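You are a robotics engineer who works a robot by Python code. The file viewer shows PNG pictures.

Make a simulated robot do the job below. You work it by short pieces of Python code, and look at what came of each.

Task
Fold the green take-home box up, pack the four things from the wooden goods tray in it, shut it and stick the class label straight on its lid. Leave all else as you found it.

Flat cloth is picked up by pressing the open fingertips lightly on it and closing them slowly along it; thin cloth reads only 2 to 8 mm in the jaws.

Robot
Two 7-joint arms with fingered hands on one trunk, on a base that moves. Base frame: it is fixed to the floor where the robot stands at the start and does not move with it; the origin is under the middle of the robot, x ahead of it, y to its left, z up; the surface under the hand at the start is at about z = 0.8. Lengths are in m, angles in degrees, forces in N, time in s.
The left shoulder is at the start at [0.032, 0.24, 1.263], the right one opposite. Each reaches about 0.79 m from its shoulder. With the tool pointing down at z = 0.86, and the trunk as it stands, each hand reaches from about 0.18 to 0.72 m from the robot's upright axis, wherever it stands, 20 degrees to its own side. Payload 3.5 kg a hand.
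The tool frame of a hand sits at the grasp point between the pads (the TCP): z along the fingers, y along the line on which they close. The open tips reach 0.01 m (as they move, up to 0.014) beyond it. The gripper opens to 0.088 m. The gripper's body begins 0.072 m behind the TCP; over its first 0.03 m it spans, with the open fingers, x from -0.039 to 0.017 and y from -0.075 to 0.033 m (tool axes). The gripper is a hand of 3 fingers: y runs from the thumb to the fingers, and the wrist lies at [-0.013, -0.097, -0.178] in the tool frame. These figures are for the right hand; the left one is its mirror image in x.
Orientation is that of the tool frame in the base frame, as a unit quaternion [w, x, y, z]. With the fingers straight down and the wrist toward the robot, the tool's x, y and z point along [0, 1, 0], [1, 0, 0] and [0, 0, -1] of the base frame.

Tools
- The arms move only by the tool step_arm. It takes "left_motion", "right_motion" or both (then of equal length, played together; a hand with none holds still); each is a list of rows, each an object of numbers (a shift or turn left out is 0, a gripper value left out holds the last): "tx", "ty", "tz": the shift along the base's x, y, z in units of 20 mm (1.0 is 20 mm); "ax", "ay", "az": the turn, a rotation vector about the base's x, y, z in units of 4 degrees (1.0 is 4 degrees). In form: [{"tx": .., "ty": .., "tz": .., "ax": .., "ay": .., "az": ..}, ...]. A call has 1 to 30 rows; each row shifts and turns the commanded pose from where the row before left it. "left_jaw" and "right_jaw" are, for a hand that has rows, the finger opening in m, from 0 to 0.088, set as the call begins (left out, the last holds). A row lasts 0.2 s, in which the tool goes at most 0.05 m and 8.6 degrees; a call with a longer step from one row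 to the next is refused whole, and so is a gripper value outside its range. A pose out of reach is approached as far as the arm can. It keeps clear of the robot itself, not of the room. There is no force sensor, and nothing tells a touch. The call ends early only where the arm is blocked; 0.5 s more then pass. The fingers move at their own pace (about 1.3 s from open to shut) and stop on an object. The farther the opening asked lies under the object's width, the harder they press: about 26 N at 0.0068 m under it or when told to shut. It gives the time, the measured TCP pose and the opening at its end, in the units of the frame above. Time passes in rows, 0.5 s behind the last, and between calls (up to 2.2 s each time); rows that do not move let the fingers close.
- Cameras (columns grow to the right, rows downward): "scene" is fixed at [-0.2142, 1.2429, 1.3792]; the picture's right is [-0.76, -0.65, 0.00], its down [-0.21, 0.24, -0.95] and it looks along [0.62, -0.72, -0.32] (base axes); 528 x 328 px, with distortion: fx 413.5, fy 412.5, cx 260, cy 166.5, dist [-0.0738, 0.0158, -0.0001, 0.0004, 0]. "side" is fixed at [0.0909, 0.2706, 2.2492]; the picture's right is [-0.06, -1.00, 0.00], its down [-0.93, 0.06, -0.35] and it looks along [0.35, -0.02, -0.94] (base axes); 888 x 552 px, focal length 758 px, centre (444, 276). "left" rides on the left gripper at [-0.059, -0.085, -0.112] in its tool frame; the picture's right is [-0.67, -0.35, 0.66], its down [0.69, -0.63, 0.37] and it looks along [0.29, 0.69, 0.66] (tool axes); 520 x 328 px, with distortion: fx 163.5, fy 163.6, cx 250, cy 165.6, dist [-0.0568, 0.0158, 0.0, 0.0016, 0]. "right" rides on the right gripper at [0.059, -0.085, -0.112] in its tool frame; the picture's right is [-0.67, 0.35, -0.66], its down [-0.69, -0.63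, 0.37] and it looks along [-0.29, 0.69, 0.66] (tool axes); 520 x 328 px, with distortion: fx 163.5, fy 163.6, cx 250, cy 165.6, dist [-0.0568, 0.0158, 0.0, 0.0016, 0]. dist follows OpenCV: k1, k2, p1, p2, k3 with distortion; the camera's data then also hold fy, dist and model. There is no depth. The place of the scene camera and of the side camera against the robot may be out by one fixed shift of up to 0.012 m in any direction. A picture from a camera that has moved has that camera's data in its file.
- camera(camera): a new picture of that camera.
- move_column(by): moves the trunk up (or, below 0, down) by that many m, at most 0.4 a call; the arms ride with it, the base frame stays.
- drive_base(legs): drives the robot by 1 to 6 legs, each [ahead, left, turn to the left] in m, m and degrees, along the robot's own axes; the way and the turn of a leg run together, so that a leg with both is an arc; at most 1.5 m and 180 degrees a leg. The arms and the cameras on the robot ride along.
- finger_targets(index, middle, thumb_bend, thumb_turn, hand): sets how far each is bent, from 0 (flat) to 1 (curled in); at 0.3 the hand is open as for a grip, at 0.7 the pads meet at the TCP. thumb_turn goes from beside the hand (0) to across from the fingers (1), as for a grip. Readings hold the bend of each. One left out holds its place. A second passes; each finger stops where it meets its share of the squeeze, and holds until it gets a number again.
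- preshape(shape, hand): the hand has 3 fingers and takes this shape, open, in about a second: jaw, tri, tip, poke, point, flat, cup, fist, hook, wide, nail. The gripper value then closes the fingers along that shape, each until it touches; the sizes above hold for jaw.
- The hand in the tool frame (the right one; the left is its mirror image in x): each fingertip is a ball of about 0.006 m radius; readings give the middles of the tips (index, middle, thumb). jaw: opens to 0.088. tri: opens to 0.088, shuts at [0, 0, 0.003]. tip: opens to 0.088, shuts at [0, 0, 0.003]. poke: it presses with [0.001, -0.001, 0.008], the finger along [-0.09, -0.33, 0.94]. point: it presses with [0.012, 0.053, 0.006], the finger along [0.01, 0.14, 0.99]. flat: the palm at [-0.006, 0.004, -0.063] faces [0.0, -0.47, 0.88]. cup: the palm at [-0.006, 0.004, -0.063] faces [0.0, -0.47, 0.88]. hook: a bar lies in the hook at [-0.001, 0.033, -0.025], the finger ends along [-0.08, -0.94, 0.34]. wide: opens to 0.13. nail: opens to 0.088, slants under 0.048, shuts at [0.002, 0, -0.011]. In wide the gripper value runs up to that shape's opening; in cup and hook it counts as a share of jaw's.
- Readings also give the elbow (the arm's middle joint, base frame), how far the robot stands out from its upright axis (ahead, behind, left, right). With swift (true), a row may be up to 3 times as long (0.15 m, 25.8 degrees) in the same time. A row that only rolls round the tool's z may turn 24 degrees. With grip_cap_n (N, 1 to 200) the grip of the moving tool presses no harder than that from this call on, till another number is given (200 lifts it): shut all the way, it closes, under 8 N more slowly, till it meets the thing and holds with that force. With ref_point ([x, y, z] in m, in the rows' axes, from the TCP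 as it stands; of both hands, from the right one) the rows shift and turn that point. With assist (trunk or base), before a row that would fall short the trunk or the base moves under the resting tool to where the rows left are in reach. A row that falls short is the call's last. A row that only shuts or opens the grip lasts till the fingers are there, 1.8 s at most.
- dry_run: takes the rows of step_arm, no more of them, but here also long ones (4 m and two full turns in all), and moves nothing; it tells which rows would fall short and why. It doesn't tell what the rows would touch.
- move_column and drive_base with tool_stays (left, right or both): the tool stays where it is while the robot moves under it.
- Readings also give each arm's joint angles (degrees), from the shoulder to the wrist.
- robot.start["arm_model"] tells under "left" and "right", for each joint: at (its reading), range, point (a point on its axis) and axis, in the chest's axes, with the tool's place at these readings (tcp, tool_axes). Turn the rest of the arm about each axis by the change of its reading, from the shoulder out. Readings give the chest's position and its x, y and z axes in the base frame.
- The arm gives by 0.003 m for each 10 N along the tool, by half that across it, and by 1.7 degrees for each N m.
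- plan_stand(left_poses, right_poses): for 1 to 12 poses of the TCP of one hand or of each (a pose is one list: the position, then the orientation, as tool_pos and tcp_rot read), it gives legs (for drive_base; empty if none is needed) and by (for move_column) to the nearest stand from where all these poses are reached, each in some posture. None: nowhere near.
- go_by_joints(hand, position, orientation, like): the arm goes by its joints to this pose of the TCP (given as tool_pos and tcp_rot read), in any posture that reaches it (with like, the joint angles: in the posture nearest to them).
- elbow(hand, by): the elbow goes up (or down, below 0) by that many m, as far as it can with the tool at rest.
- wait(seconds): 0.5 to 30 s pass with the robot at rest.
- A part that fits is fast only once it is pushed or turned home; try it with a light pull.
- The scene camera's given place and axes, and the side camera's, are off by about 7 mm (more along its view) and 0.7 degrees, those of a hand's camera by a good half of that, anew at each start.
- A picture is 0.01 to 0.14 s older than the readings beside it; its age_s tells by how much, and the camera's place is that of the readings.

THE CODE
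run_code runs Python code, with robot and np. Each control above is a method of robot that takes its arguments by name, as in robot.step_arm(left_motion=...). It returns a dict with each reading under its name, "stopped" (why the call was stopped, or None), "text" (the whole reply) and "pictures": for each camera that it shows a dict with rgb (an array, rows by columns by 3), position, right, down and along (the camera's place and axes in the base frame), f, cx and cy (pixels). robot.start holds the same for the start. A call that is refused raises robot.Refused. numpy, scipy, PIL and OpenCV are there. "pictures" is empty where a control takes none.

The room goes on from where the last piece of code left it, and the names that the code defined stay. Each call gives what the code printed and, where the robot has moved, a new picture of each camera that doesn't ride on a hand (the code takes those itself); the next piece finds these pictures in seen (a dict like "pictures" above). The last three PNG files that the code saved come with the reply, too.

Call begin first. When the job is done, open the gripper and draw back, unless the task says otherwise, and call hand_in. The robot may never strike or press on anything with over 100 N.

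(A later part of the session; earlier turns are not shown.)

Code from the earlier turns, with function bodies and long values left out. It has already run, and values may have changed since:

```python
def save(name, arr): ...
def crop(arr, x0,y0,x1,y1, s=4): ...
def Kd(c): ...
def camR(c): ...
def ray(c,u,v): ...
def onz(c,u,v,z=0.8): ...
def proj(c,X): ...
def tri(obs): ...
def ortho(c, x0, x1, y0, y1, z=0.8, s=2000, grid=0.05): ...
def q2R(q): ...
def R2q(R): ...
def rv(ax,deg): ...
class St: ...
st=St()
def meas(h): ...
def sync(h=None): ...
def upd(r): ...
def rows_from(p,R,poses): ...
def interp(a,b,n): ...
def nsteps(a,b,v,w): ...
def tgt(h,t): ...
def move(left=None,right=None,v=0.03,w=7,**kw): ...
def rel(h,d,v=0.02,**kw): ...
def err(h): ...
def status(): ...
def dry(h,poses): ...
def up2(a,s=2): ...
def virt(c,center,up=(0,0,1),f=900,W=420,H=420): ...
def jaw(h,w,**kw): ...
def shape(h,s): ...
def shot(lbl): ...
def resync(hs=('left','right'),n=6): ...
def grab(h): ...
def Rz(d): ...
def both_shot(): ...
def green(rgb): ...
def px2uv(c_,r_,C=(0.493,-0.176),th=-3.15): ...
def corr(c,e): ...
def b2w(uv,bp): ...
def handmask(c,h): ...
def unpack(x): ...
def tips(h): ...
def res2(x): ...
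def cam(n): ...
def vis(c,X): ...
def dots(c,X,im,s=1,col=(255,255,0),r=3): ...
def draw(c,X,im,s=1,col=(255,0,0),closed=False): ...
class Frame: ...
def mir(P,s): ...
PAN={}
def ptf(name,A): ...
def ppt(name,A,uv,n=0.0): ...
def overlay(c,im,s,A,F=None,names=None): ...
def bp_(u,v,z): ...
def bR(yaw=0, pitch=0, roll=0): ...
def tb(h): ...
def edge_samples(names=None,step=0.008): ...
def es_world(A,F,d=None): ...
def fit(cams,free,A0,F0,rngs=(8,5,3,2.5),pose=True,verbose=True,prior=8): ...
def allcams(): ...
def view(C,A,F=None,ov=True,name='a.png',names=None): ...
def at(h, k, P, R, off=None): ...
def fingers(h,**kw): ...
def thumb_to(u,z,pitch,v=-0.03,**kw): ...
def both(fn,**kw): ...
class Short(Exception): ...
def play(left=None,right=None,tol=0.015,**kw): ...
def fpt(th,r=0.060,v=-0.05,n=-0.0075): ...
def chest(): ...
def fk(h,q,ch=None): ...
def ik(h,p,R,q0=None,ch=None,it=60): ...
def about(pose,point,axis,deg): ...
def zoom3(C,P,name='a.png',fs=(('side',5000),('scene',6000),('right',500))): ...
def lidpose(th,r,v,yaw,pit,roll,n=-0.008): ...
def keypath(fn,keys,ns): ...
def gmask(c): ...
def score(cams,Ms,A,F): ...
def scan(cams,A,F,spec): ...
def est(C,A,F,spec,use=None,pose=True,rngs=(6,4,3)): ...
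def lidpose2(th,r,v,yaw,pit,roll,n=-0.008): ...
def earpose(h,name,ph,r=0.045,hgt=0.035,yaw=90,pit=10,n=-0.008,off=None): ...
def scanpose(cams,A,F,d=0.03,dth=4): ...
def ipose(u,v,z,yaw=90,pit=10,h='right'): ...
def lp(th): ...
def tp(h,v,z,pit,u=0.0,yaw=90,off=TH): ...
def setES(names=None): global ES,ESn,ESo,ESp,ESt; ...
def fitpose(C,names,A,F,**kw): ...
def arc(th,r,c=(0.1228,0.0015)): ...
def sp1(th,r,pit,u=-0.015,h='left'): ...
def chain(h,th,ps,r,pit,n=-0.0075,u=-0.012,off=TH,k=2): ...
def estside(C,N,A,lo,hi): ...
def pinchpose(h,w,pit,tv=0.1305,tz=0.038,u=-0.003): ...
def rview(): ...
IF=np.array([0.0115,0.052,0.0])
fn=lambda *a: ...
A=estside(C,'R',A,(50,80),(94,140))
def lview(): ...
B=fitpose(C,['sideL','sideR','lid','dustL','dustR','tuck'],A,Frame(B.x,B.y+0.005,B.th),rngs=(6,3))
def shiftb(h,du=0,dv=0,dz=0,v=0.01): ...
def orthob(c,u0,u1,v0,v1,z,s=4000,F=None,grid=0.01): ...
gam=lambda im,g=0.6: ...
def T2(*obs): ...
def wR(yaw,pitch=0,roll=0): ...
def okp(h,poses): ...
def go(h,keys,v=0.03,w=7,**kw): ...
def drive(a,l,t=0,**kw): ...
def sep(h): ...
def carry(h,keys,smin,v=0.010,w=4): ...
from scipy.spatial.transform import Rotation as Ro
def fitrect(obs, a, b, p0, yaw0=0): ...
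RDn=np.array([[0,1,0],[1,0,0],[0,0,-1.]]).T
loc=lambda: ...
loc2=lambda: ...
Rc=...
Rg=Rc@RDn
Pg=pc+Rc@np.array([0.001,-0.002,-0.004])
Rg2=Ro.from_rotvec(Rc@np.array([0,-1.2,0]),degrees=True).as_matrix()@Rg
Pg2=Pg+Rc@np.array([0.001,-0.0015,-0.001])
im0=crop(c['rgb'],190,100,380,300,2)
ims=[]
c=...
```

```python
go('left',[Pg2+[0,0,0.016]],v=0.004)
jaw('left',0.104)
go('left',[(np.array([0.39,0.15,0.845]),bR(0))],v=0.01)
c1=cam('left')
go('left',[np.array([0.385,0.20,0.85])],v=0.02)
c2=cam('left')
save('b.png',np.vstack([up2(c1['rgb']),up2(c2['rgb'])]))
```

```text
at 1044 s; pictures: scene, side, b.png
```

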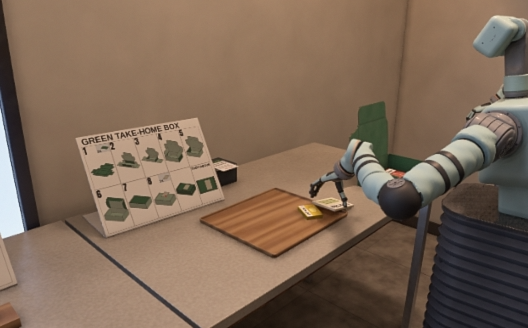

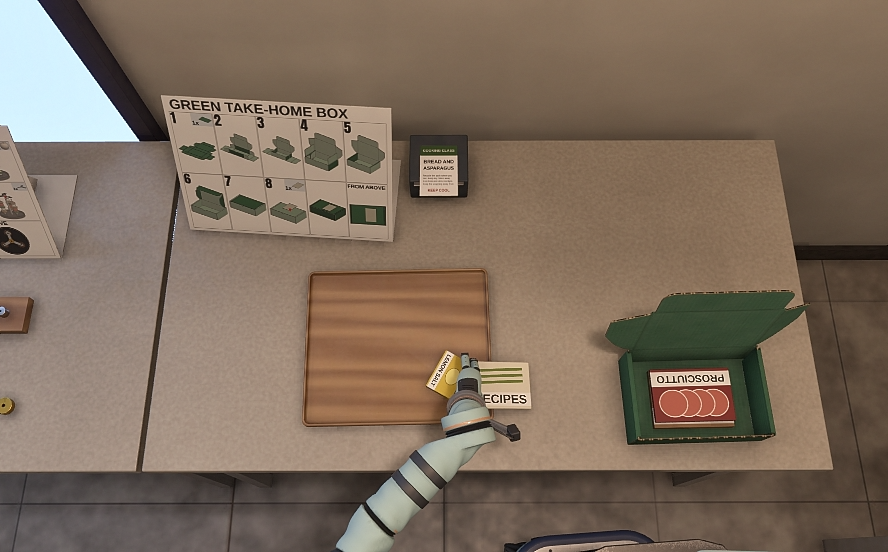

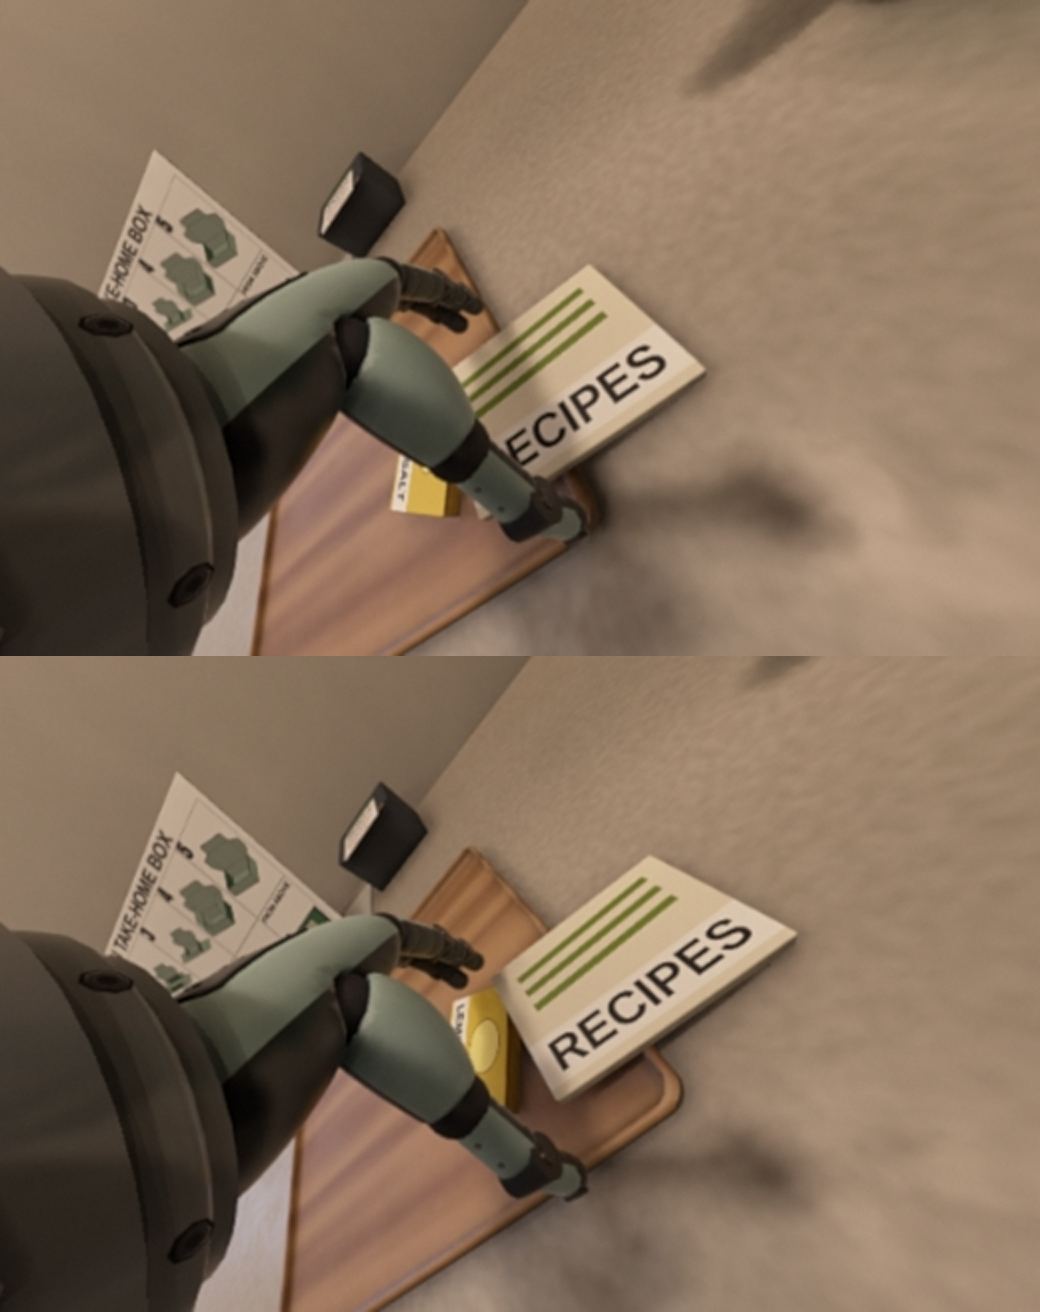

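```python
pc,Rc=fitrect([(c1,1,-1,588,264),(c1,-1,-1,705,369),(c1,-1,1,480,516),(c2,1,-1,649,199),(c2,-1,-1,796,276),(c2,-1,1,556,438),(c2,1,1,494,326)],0.09,0.12,[0.40,0.14,0.82])
shape('left','wide'); jaw('left',0.101,grip_cap_n=8.5)
Rg=Ro.from_rotvec(Rc@np.array([0,-1.0,0]),degrees=True).as_matrix()@Rc@RDn
Pg=pc+Rc@np.array([0.0015,-0.004,-0.0042])
go('left',[(Pg+Rc@[0,0,0.035],Rg),Pg+Rc@[0,0,0.012]],v=0.015)
go('left',[Pg],v=0.004)
print(err('left'),loc(),sep('left'))
jaw('left',0.07,grip_cap_n=8.5)
print(err('left'),loc(),sep('left'),st.last['left_opening'])
ims=[crop(cam('left')['rgb'],190,100,380,300,2)]
go('left',[Pg+[0,0,0.010]],v=0.003)
for i in range(3):
    c=cam('left'); ims.append(crop(c['rgb'],190,100,380,300,2)); print(sep('left'),st.last['left_opening'],st.last['left_fingertips'],st.last['left_bend'])
    if sep('left')<0.092 or i==2: break
    upd(robot.wait(seconds=0.7))
save('b.png',np.hstack(ims))
```

```text
[ 0.4042  0.1429  0.8167 -3.4847  1.1087  9.7781] [ 1.1 -0.3 -0.5 -0.7 -0.   0.3  0.5  0.5 -0.7 -0.3  0.1  1.8  0.1 -1.6]
(array([-0. , -0.7,  1.5]), array([0.2, 0.1, 0.1])) [[ 56.8  -8.9  -0.1]
 [ 57.7   4.8  -1.5]
 [-55.4  -4.5  -0.3]] 0.1127
(array([-1.2, -1. ,  0.3]), array([0.2, 0.1, 0.1])) [[ 51.4 -10.6  -5. ]
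 [ 49.1   4.2  -5.9]
 [-50.5  -4.2  -5.9]] 0.1006 0.09
0.0995 0.0833 [[-0.0046, 0.0498, 0.0023], [0.0094, 0.049, 0.0044], [0.001, -0.0501, 0.0012]] [0.31, 0.31, 0.34, 0.97]
0.0998 0.0825 [[-0.0061, 0.0503, 0.0026], [0.0094, 0.049, 0.0044], [0.001, -0.0501, 0.0012]] [0.29, 0.31, 0.34, 0.97]
0.0998 0.0825 [[-0.0061, 0.0503, 0.0026], [0.0094, 0.049, 0.0044], [0.001, -0.0501, 0.0012]] [0.29, 0.31, 0.34, 0.97]
at 1053 s; pictures: scene, side, b.png
```

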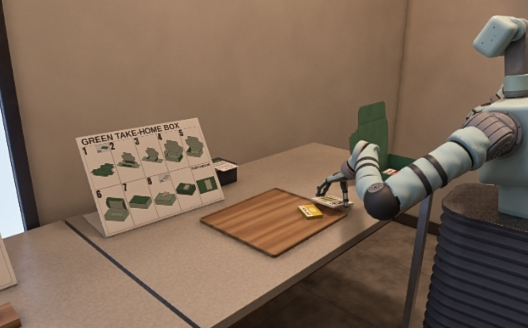

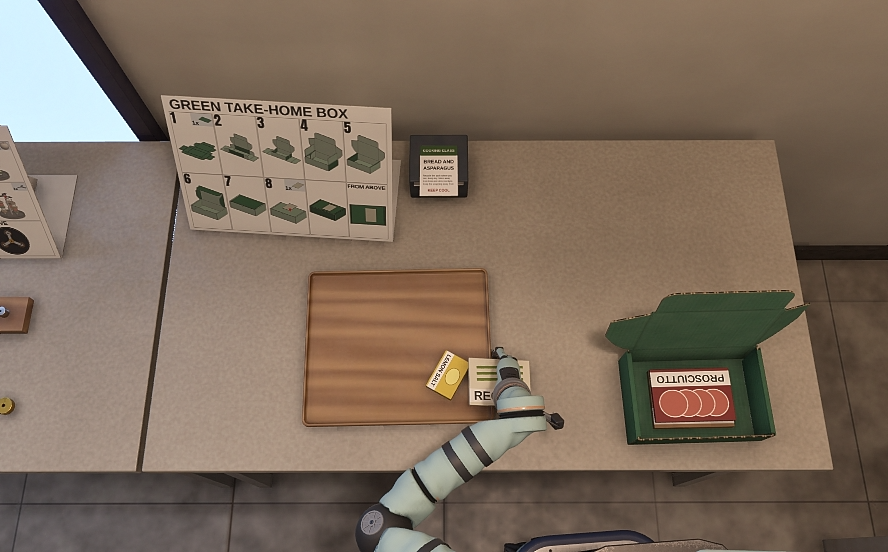

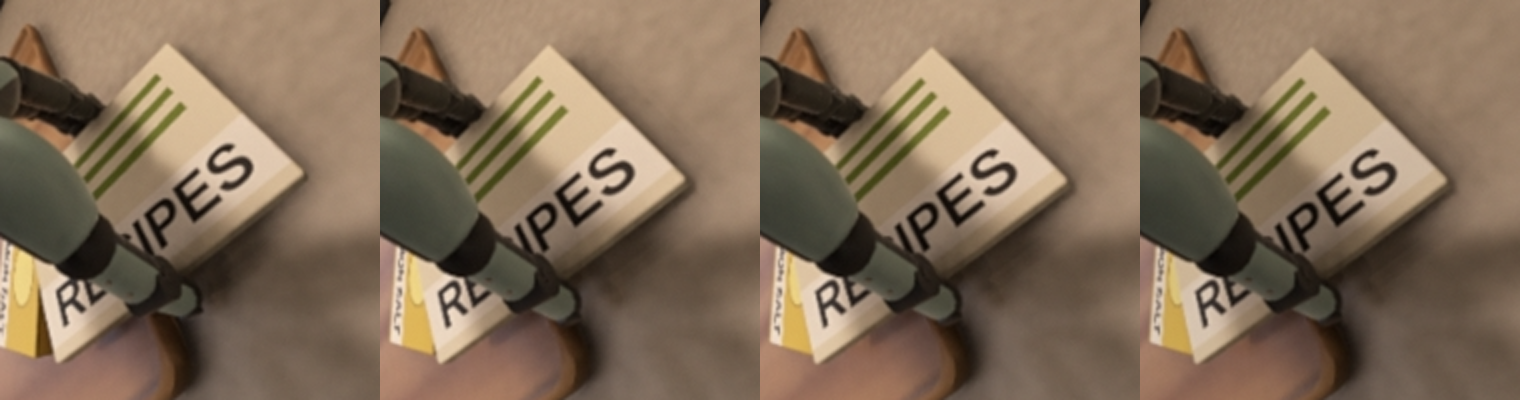

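```python
ims=carry('left',[Pg+[0,0,0.016]],0.092,v=0.004)
ims+=carry('left',[(np.array([0.362,0.0,0.832]),bR(0,1))],0.097,v=0.014,w=2)
go('left',[np.array([0.361,-0.005,0.895]),bp_(0.003,0,0.095),bp_(0.003,0,0.040)],v=0.018)
print(sep('left'))
for z in [0.033,0.030,0.028,0.026]:
    go('left',[bp_(0.003,0,z)],v=0.004)
    e=err('left')[0]; print(z,e,tb('left')[:,2],sep('left'))
    if e[2]>0.8: break
save('a.png',up2(cam('left')['rgb'])); save('b.png',np.hstack(ims))
```

```text
[0.405 0.14  0.828] 0.0824 0.1006
[0.362 0.    0.832] 0.0824 0.1009
0.1015
0.033 [ 0.7 -0.1  1.4] [33.  32.1 33.1] 0.1015
at 1061 s; pictures: scene, side, a.png, b.png
```

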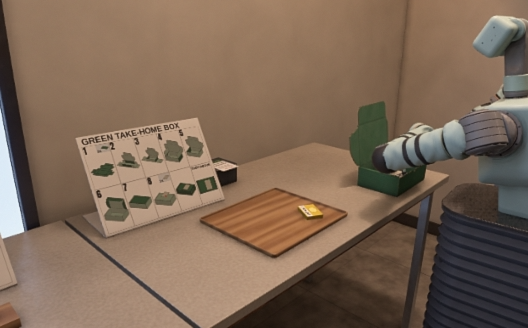

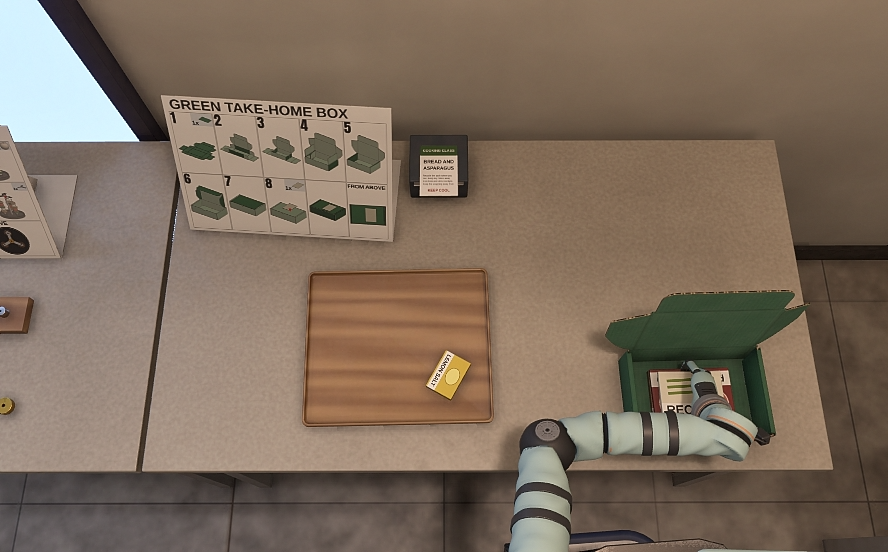

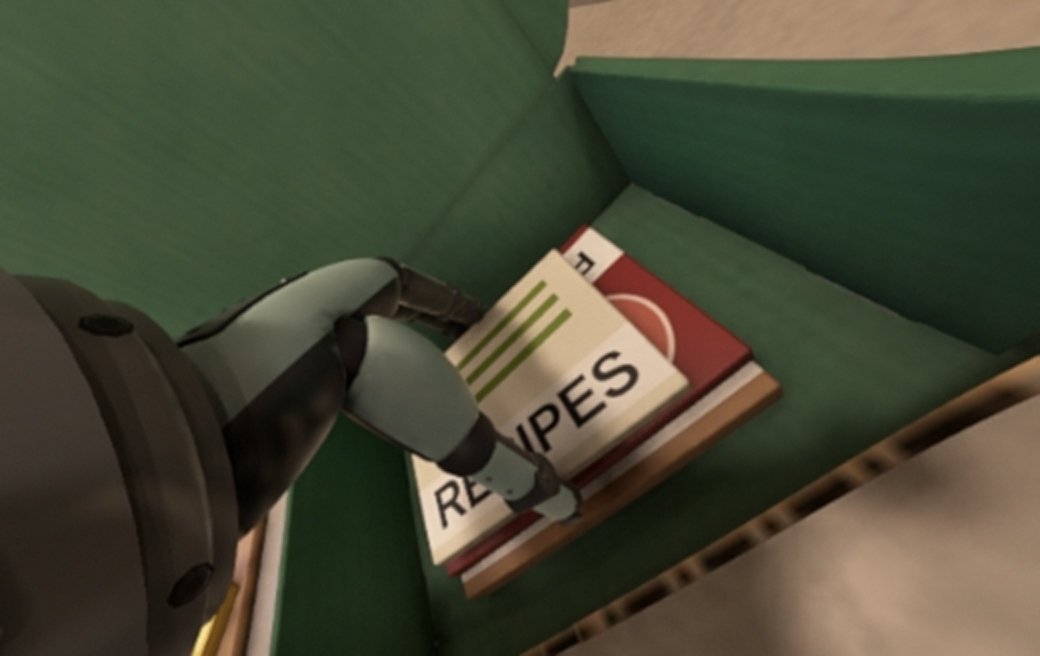

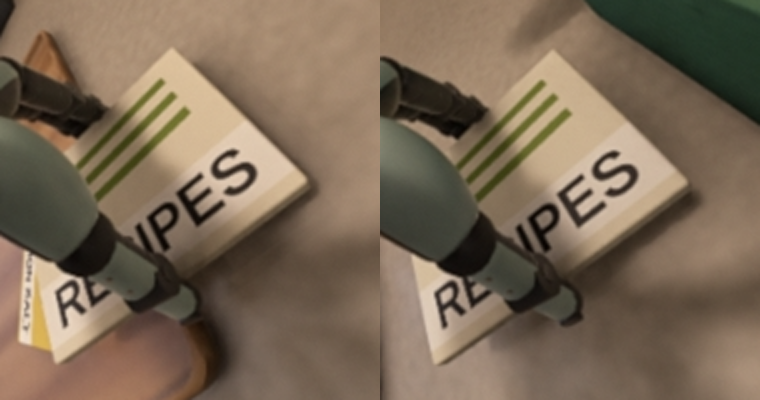

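```python
for z in [0.030,0.028]:
    go('left',[bp_(0.003,0,z)],v=0.004)
    e=err('left')[0]; print(z,e,tb('left')[:,2],sep('left'))
jaw('left',0.105)
go('left',[bp_(0.002,0,0.05)],v=0.006)
go('left',[bp_(0.0,0,0.115),(np.array([0.35,0.02,0.915]),bR(0)),(np.array([0.426,0.236,0.86]),wR(-33.4))],v=0.03)
jaw('left',0.095)
c=cam('left'); S=cam('side')
save('a.png',ortho(c,0.36,0.50,0.17,0.31,z=0.819,s=4000,grid=0.02))
```

```text
0.03 [2.2 0.4 3.3] [32.4 31.6 30.3] 0.1003
0.028 [ 0.4 -0.3  3.7] [31.2 31.5 28.2] 0.1001
at 1070 s; pictures: scene, side, a.png
```

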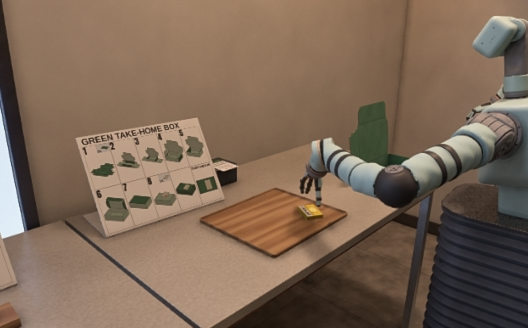

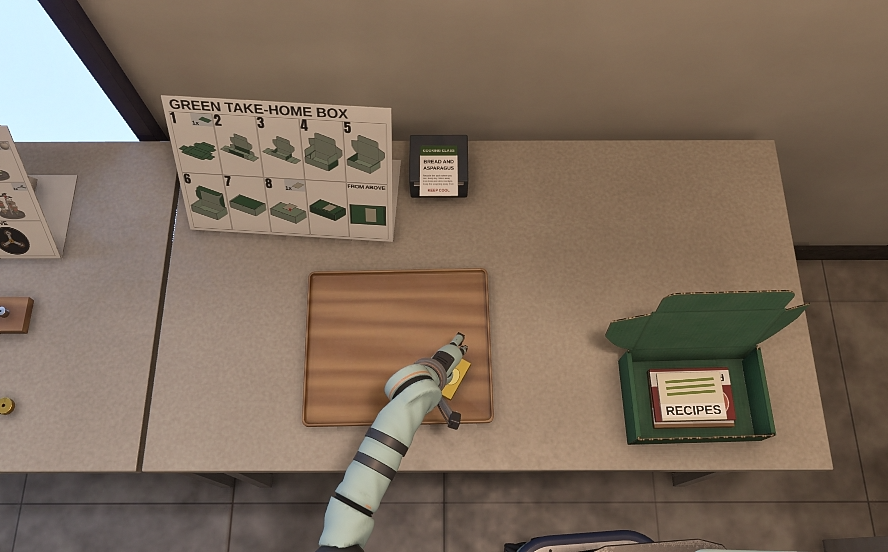

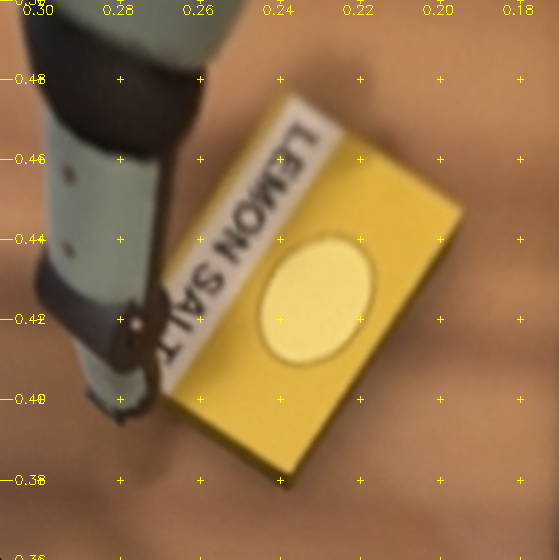

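```python
LS=np.array([0.4285,0.2378])
go('left',[np.array([LS[0],LS[1],0.826])],v=0.012)
go('left',[np.array([LS[0],LS[1],0.8155])],v=0.004)
print(err('left')[0],np.round(tips('left'),4))
jaw('left',0.05,grip_cap_n=10)
print(err('left')[0],np.round(tips('left'),4),sep('left'),st.last['left_opening'])
ims=[crop(cam('left')['rgb'],190,100,380,300,2)]
ims+=carry('left',[np.array([LS[0],LS[1],0.836])],0.083,v=0.005)
for i in range(2):
    upd(robot.wait(seconds=0.7)); ims.append(crop(cam('left')['rgb'],190,100,380,300,2)); print(sep('left'))
save('b.png',np.hstack(ims))
```

```text
[0.2 0.1 1.4] [[0.4693 0.2055 0.8163]
 [0.4784 0.2151 0.8167]
 [0.3835 0.2684 0.8177]]
[1.  0.8 2.4] [[0.46   0.2135 0.8154]
 [0.4686 0.2251 0.8138]
 [0.3874 0.2665 0.817 ]] 0.0902 0.0762
[0.428 0.238 0.836] 0.0741 0.0893
0.089
0.089
at 1077 s; pictures: scene, side, b.png
```

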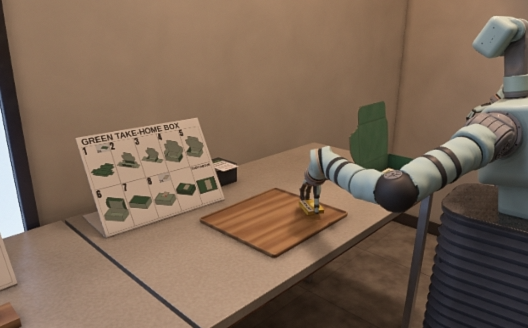

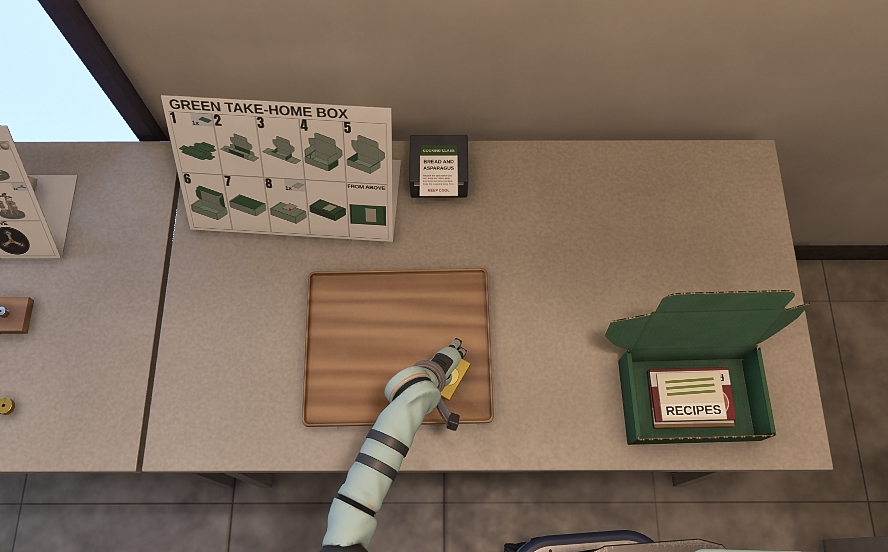

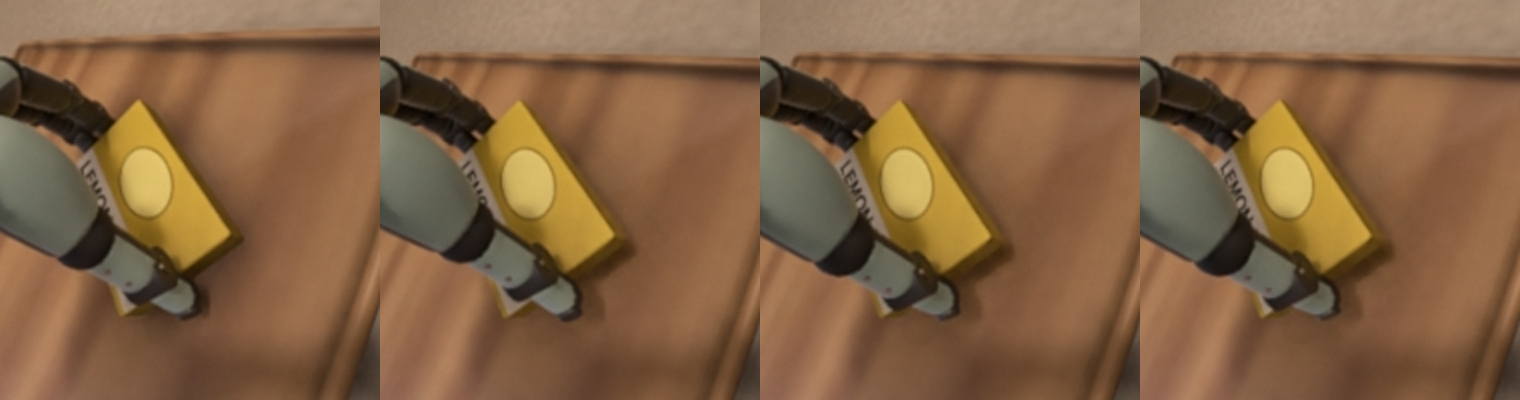

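```python
go('left',[np.array([LS[0],LS[1],0.817])],v=0.005)
jaw('left',0.09)
go('left',[np.array([LS[0],LS[1],0.8115])],v=0.004)
jaw('left',0.05,grip_cap_n=10)
print(err('left')[0],np.round(tips('left'),4),sep('left'),st.last['left_opening'])
ims=[crop(cam('left')['rgb'],190,100,380,300,2)]
ims+=carry('left',[np.array([LS[0],LS[1],0.836])],0.086,v=0.005)
ims+=carry('left',[(np.array([0.365,0.0,0.836]),bR(0,0))],0.086,v=0.016,w=3)
go('left',[np.array([0.361,-0.02,0.902]),bp_(0.004,0,0.102),bp_(0.004,0,0.05)],v=0.018)
print(sep('left'))
for z in [0.042,0.039,0.037,0.035,0.033]:
    go('left',[bp_(0.004,0,z)],v=0.004)
    e=err('left')[0]; print(z,e,tb('left')[:,2],sep('left'))
    if e[2]>1.2: break
save('a.png',up2(cam('left')['rgb'])); save('b.png',np.hstack(ims))
```

```text
[ 0.9 -0.6  1.5] [[0.4636 0.2086 0.8107]
 [0.4704 0.2197 0.81  ]
 [0.3909 0.2622 0.8102]] 0.09 0.0748
[0.428 0.238 0.836] 0.0762 0.0886
[0.365 0.    0.836] 0.0768 0.0884
0.0884
0.042 [ 0.2 -0.7  1.2] [40.3 39.  40.5] 0.0884
0.039 [ 1.  -2.   2.7] [39.  37.8 38.8] 0.0884
at 1091 s; pictures: scene, side, a.png, b.png
```

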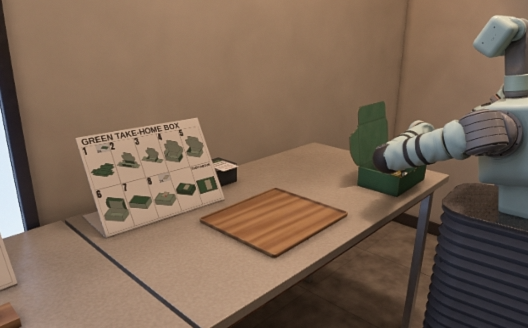

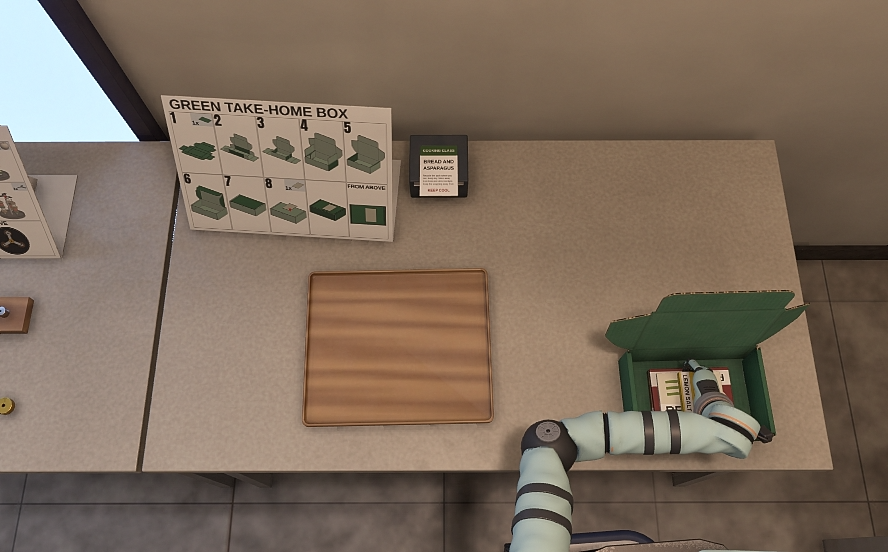

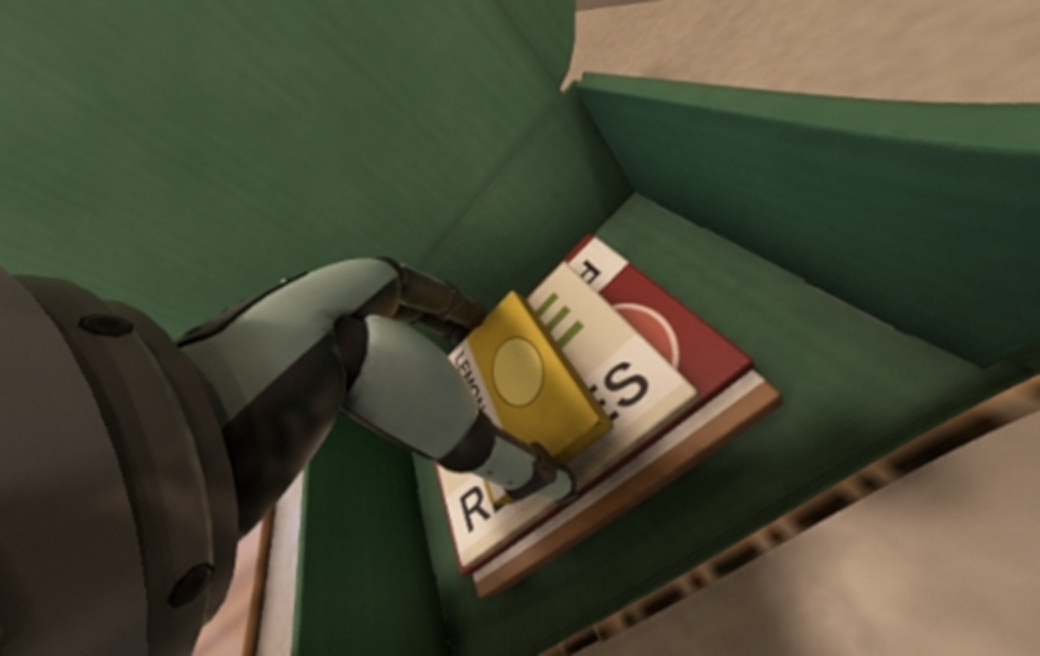

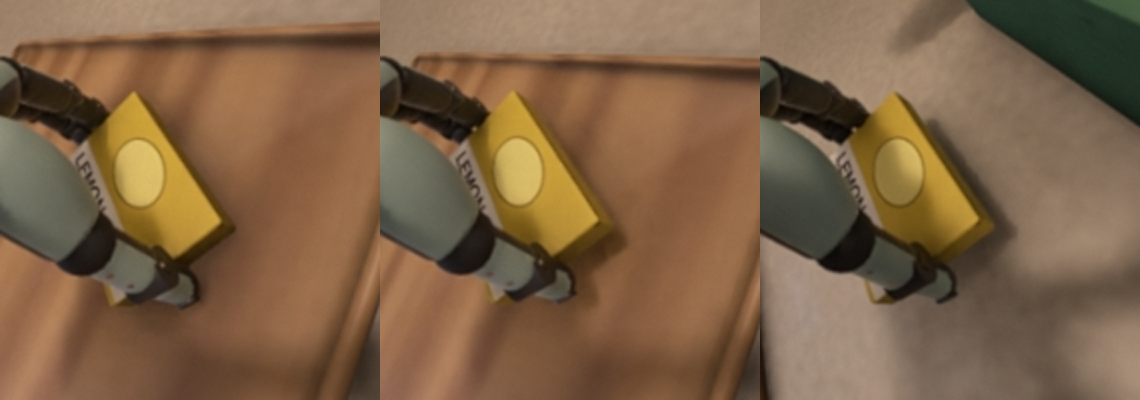

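```python
go('left',[bp_(0.004,0,0.041)],v=0.004)
jaw('left',0.095)
go('left',[bp_(0.003,0,0.06)],v=0.006)
go('left',[bp_(0.0,0,0.12),(np.array([0.33,0.06,0.93]),bR(-50))],v=0.03)
C=allcams()
view(C,A,B,True,'b.png')
for k,v in PAN.items():
    if k in ('lid','tuck','dustL','dustR','back','front','brL','inL'): print(k,v)
```

```text
front ('base', (-0.079, 0), (0, 1, 0), array([[-0.079 , -0.1195],
       [-0.1512, -0.1195],
       [-0.1512,  0.1195],
       [-0.079 ,  0.1195]]))
back ('base', (0.079, 0), (0, -1, 0), array([[ 0.079 , -0.1195],
       [ 0.1525, -0.1195],
       [ 0.1525,  0.1195],
       [ 0.079 ,  0.1195]]))
lid ('back', (0.1525, 0), (0, -1, 0), array([[ 0.1525, -0.1115],
       [ 0.3072, -0.1115],
       [ 0.3072,  0.1115],
       [ 0.1525,  0.1115]]))
tuck ('lid', (0.3072, 0), (0, -1, 0), array([[ 0.3072, -0.1055],
       [ 0.356 , -0.1055],
       [ 0.369 , -0.1   ],
       [ 0.375 , -0.087 ],
       [ 0.375 ,  0.087 ],
       [ 0.369 ,  0.1   ],
       [ 0.356 ,  0.1055],
       [ 0.3072,  0.1055]]))
brL ('sideL', (0, 0.1958), (1, 0, 0), array([[-0.0765,  0.1958],
       [-0.0765,  0.2025],
       [ 0.0765,  0.2025],
       [ 0.0765,  0.1958]]))
inL ('brL', (0, 0.2025), (1, 0, 0), array([[-0.0765,  0.2025],
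       [-0.0735,  0.2742],
       [ 0.0735,  0.2742],
       [ 0.0765,  0.2025]]))
dustL ('lid', (0, 0.1115), (1, 0, 0), array([[0.156 , 0.1115],
       [0.1655, 0.139 ],
       [0.19  , 0.159 ],
       [0.2197, 0.1755],
       [0.2785, 0.1755],
       [0.3007, 0.1115]]))
dustR ('lid', (0, -0.1115), (-1, 0, 0), array([[ 0.156 , -0.1115],
       [ 0.1655, -0.139 ],
       [ 0.19  , -0.159 ],
       [ 0.2197, -0.1755],
       [ 0.2785, -0.1755],
       [ 0.3007, -0.1115]]))
at 1097 s; pictures: scene, side, b.png
```

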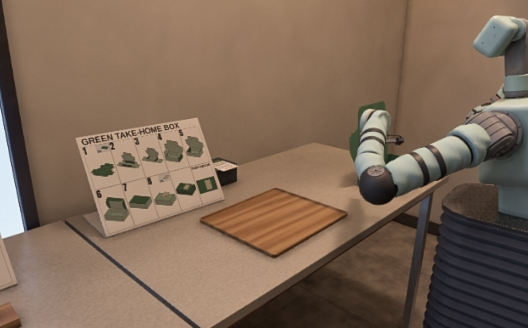

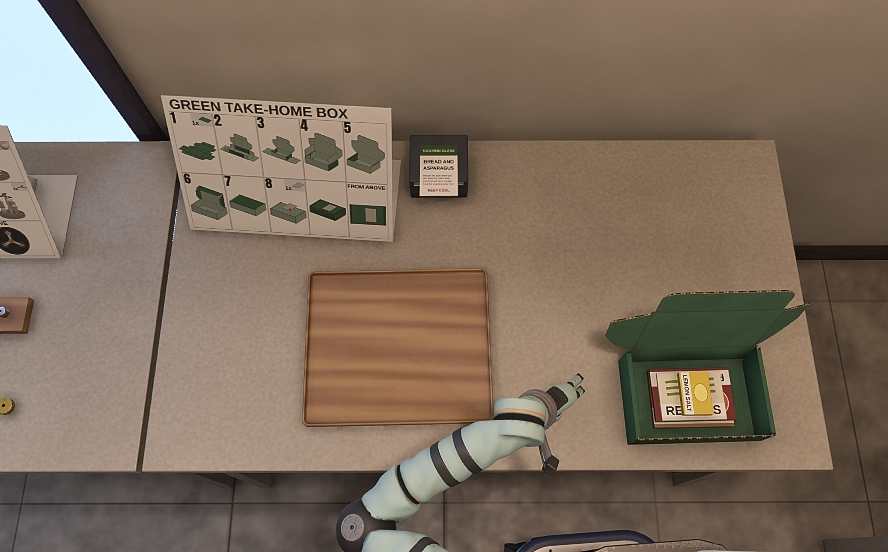

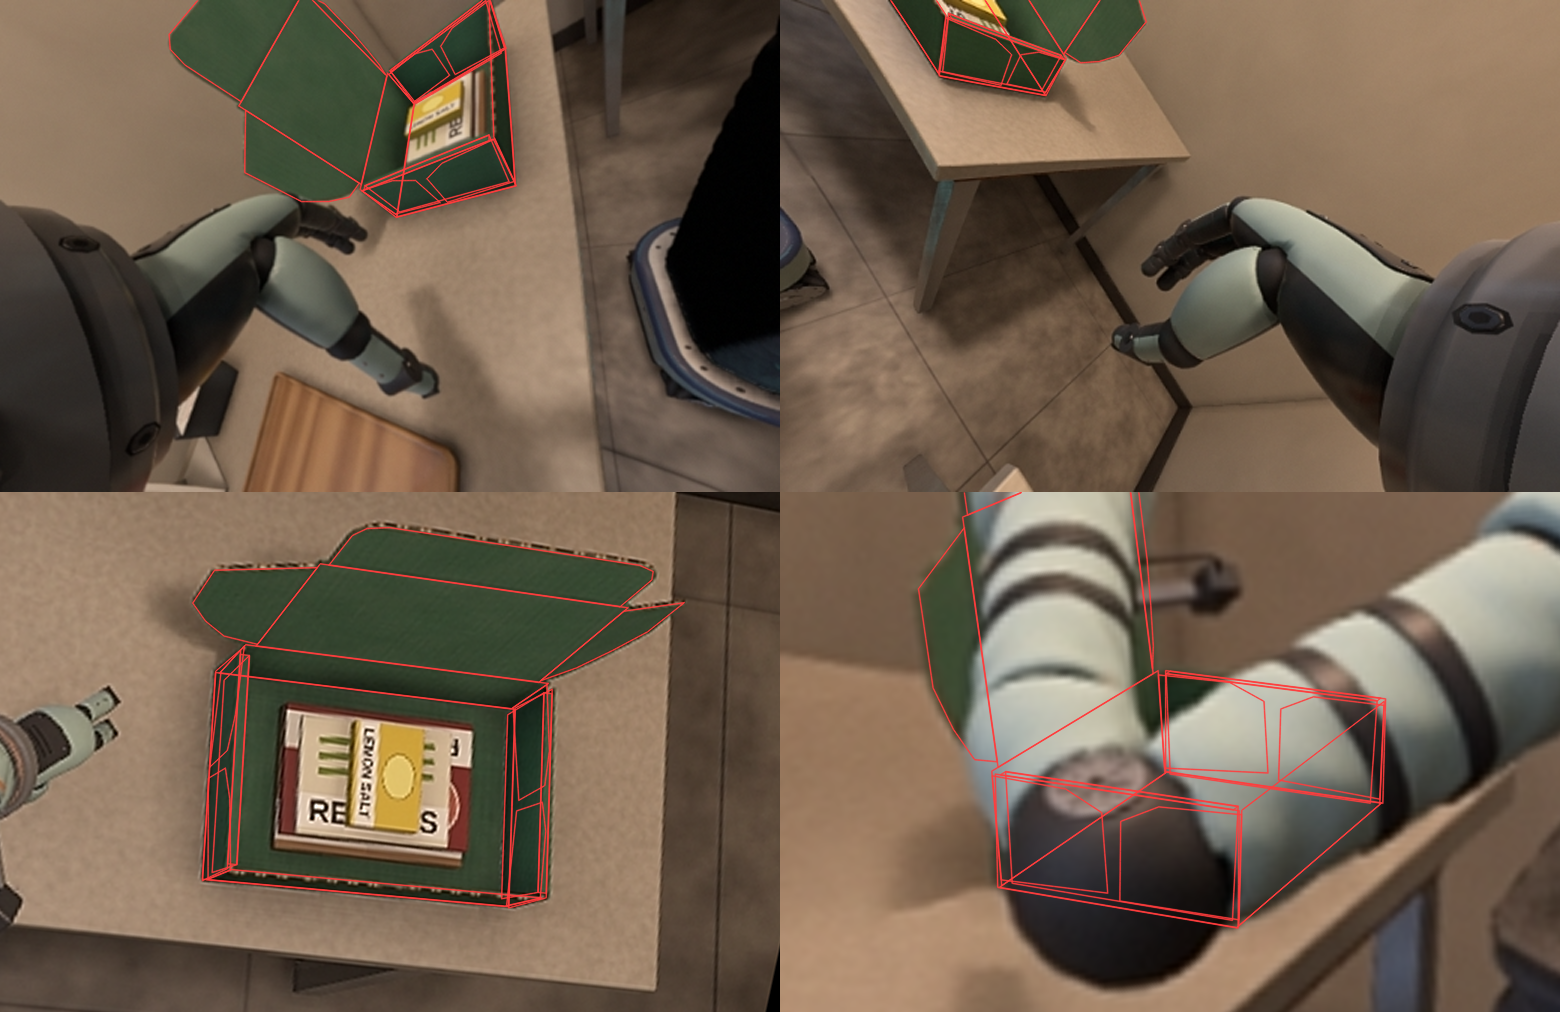

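```python
status()
c=C['right']; save('a.png',up2(c['rgb']))
for z in (0.75,0.8,0.9):
    print(z,np.round(onz(c,(1003-780)/1.5,470/1.5,z),3))
print('floor',np.round(onz(c,(912-780)/1.5,458/1.5,0.0),3))
print(st.last['stands out'],st.last['robot x, y, heading'],st.last['trunk travel left (down, up)'])
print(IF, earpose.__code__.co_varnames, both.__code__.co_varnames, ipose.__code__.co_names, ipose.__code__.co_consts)
print(ppt('dustL',A,(0.2,0.16)), ppt('tuck',A,(0.375,0)), ppt('lid',A,(0.1525,0)))
```

```text
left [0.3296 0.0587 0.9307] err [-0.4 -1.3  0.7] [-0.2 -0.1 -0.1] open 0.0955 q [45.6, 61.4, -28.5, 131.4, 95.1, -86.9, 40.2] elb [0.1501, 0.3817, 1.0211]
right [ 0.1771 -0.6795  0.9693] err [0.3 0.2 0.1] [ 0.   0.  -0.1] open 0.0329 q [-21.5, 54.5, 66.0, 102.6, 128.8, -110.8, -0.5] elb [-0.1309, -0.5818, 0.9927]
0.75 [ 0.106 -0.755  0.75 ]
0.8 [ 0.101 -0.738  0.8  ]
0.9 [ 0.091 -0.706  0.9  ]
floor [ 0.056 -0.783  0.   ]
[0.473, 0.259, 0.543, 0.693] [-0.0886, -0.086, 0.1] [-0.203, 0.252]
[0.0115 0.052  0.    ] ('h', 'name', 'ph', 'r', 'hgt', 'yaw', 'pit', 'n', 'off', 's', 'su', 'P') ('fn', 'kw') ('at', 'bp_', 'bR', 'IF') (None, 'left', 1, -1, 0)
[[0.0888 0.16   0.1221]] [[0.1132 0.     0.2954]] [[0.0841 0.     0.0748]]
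at 1097 s; pictures: a.png
```

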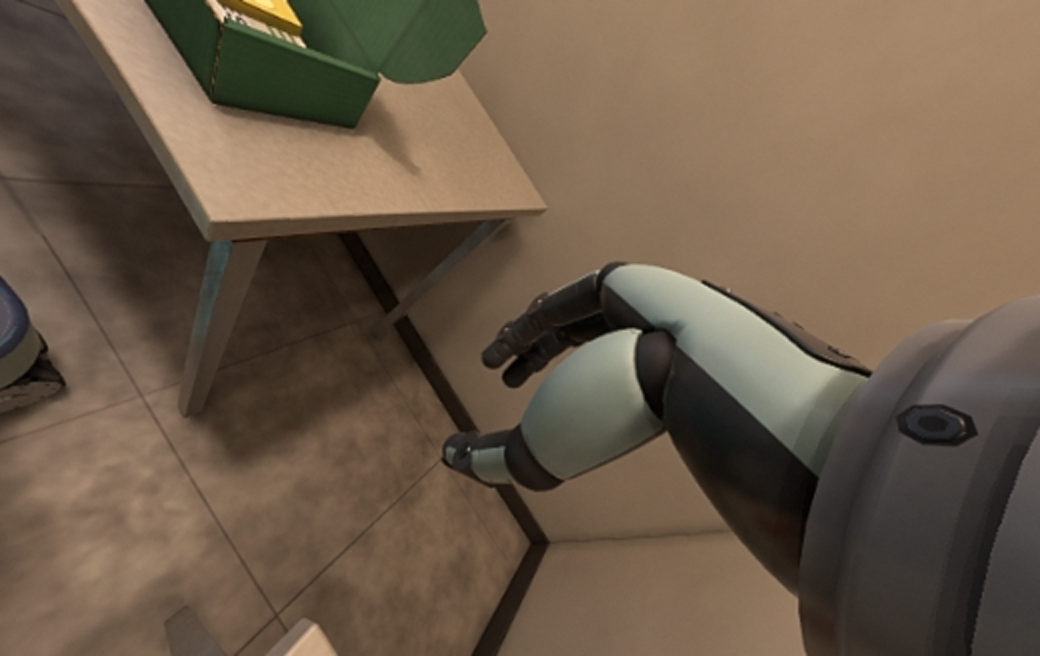

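```python
go('left',[(np.array([0.30,0.19,0.97]),bR(-70,25))],v=0.03)
go('right',[(np.array([0.27,-0.50,0.98]),bR(40,10)),(np.array([0.29,-0.38,0.97]),bR(70,25))],v=0.03)
shape('left','point'); shape('right','point')
drive(0.035,-0.115,-2.0)
status()
print(st.last['left_fingertips'],st.last['right_fingertips'])
```

```text
resync left [-0.3 -1.1  1.2]
resync right [0.2 0.  1.5]
base [-0.057, -0.2021, -2.3] None
left [0.3428 0.0578 0.972 ] err [-0.4 -0.1  1. ] [-0.  0. -0.] open 0.0805 q [7.1, 64.1, 15.2, 118.8, 140.7, -81.7, -25.4] elb [0.0553, 0.3053, 0.9959]
right [ 0.3122 -0.5095  0.9711] err [-0.2 -0.2  0.7] [-0. -0.  0.] open 0.0805 q [7.6, 49.6, 26.4, 121.1, 137.2, -99.0, -11.4] elb [0.0136, -0.6823, 0.9321]
[[-0.0125, 0.0539, 0.0], [0.008, -0.0059, -0.0481], [-0.015, 0.0274, -0.0226]] [[0.0115, 0.0515, -0.0004], [-0.0086, -0.0067, -0.0479], [0.0148, 0.0261, -0.0222]]
at 1112 s; pictures: scene, side
```

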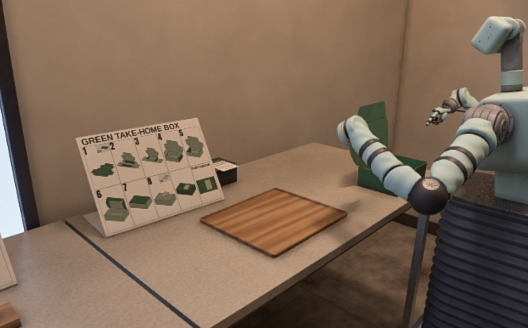

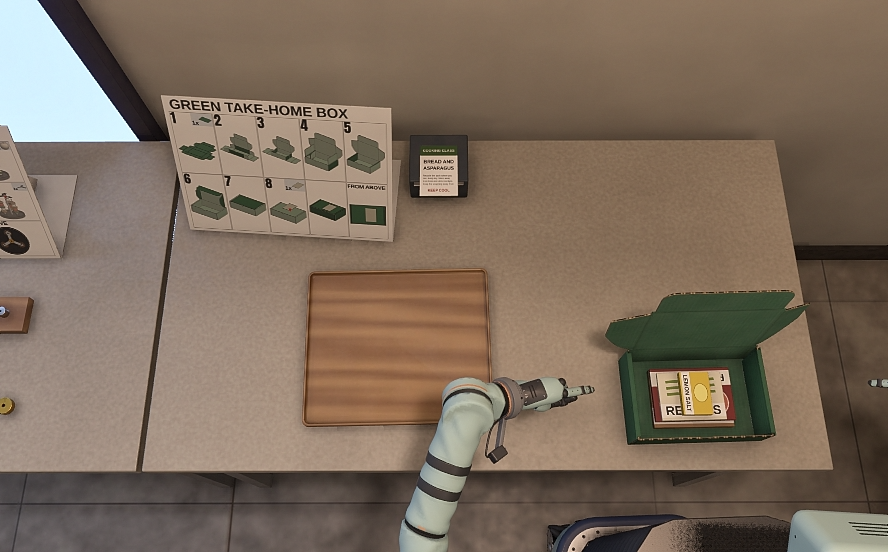

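```python
def Bv(v3): return bp_(*v3)-bp_(0,0,0)
def lidf(phi,back=None):
    back=A['back'] if back is None else back
    H=np.array([0.079+0.0735*np.cos(np.radians(back)),0,0.0015+0.0735*np.sin(np.radians(back))])
    p=np.radians(phi)
    return H,np.array([-np.cos(p),0,np.sin(p)]),np.array([-np.sin(p),0,-np.cos(p)])
def phi_of(A): return 180-A['back']-A['lid']
def tuckpose(rho,phi,vf=-0.088,sf=0.137,dn=0,D=0.047,psi=15):
    H,d,n=lidf(phi); r=np.radians(rho)
    e=np.cos(r)*d+np.sin(r)*n
    y=-e; z=np.array([0,1.,0]); x=np.cross(y,z)
    R=Rz(B.th)@Rz(-psi)@np.stack([x,y,z],1)
    nf=0.007+0.007*abs(np.cos(r))+dn
    P=H+sf*d+nf*n+[0,vf,0]
    return (bp_(*P)-R@np.array([-0.002,D/2,0.003]),R)
phi=phi_of(A); print(phi)
kA=tuckpose(85,phi,vf=-0.22,dn=0.05); kB=tuckpose(-42,phi,vf=-0.21,dn=0.006); kC=tuckpose(-42,phi,dn=0.006)
k0=(np.array([0.36,-0.47,1.0]),bR(10,10))
path=interp(st.cmd['right'],k0,4)+interp(k0,kA,6)+[tuckpose(r,phi,vf=-0.22,dn=0.05) for r in (60,35,10,-15)]+[kB]+interp(kB,kC,3)+[tuckpose(r,phi) for r in (-20,0,20,40,60,80)]
print(len(path),dry('right',path))
```

```text
97.5
24 right hand would fall short: row 14, 15, 16, 17, 18, 19 (row 14: joint 5 at its end (1 is at the shoulder); short by 0.009 m and 22.0 degrees; another posture of the arm reaches the last pose; with assist the robot looks for a place from which the rows are in reach)
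right fingertips at the last pose, as now bent (base frame): [[0.47, -0.301, 1.016], [0.421, -0.361, 1.015], [0.452, -0.328, 1.027]]
at 1112 s; pictures: scene, side
```

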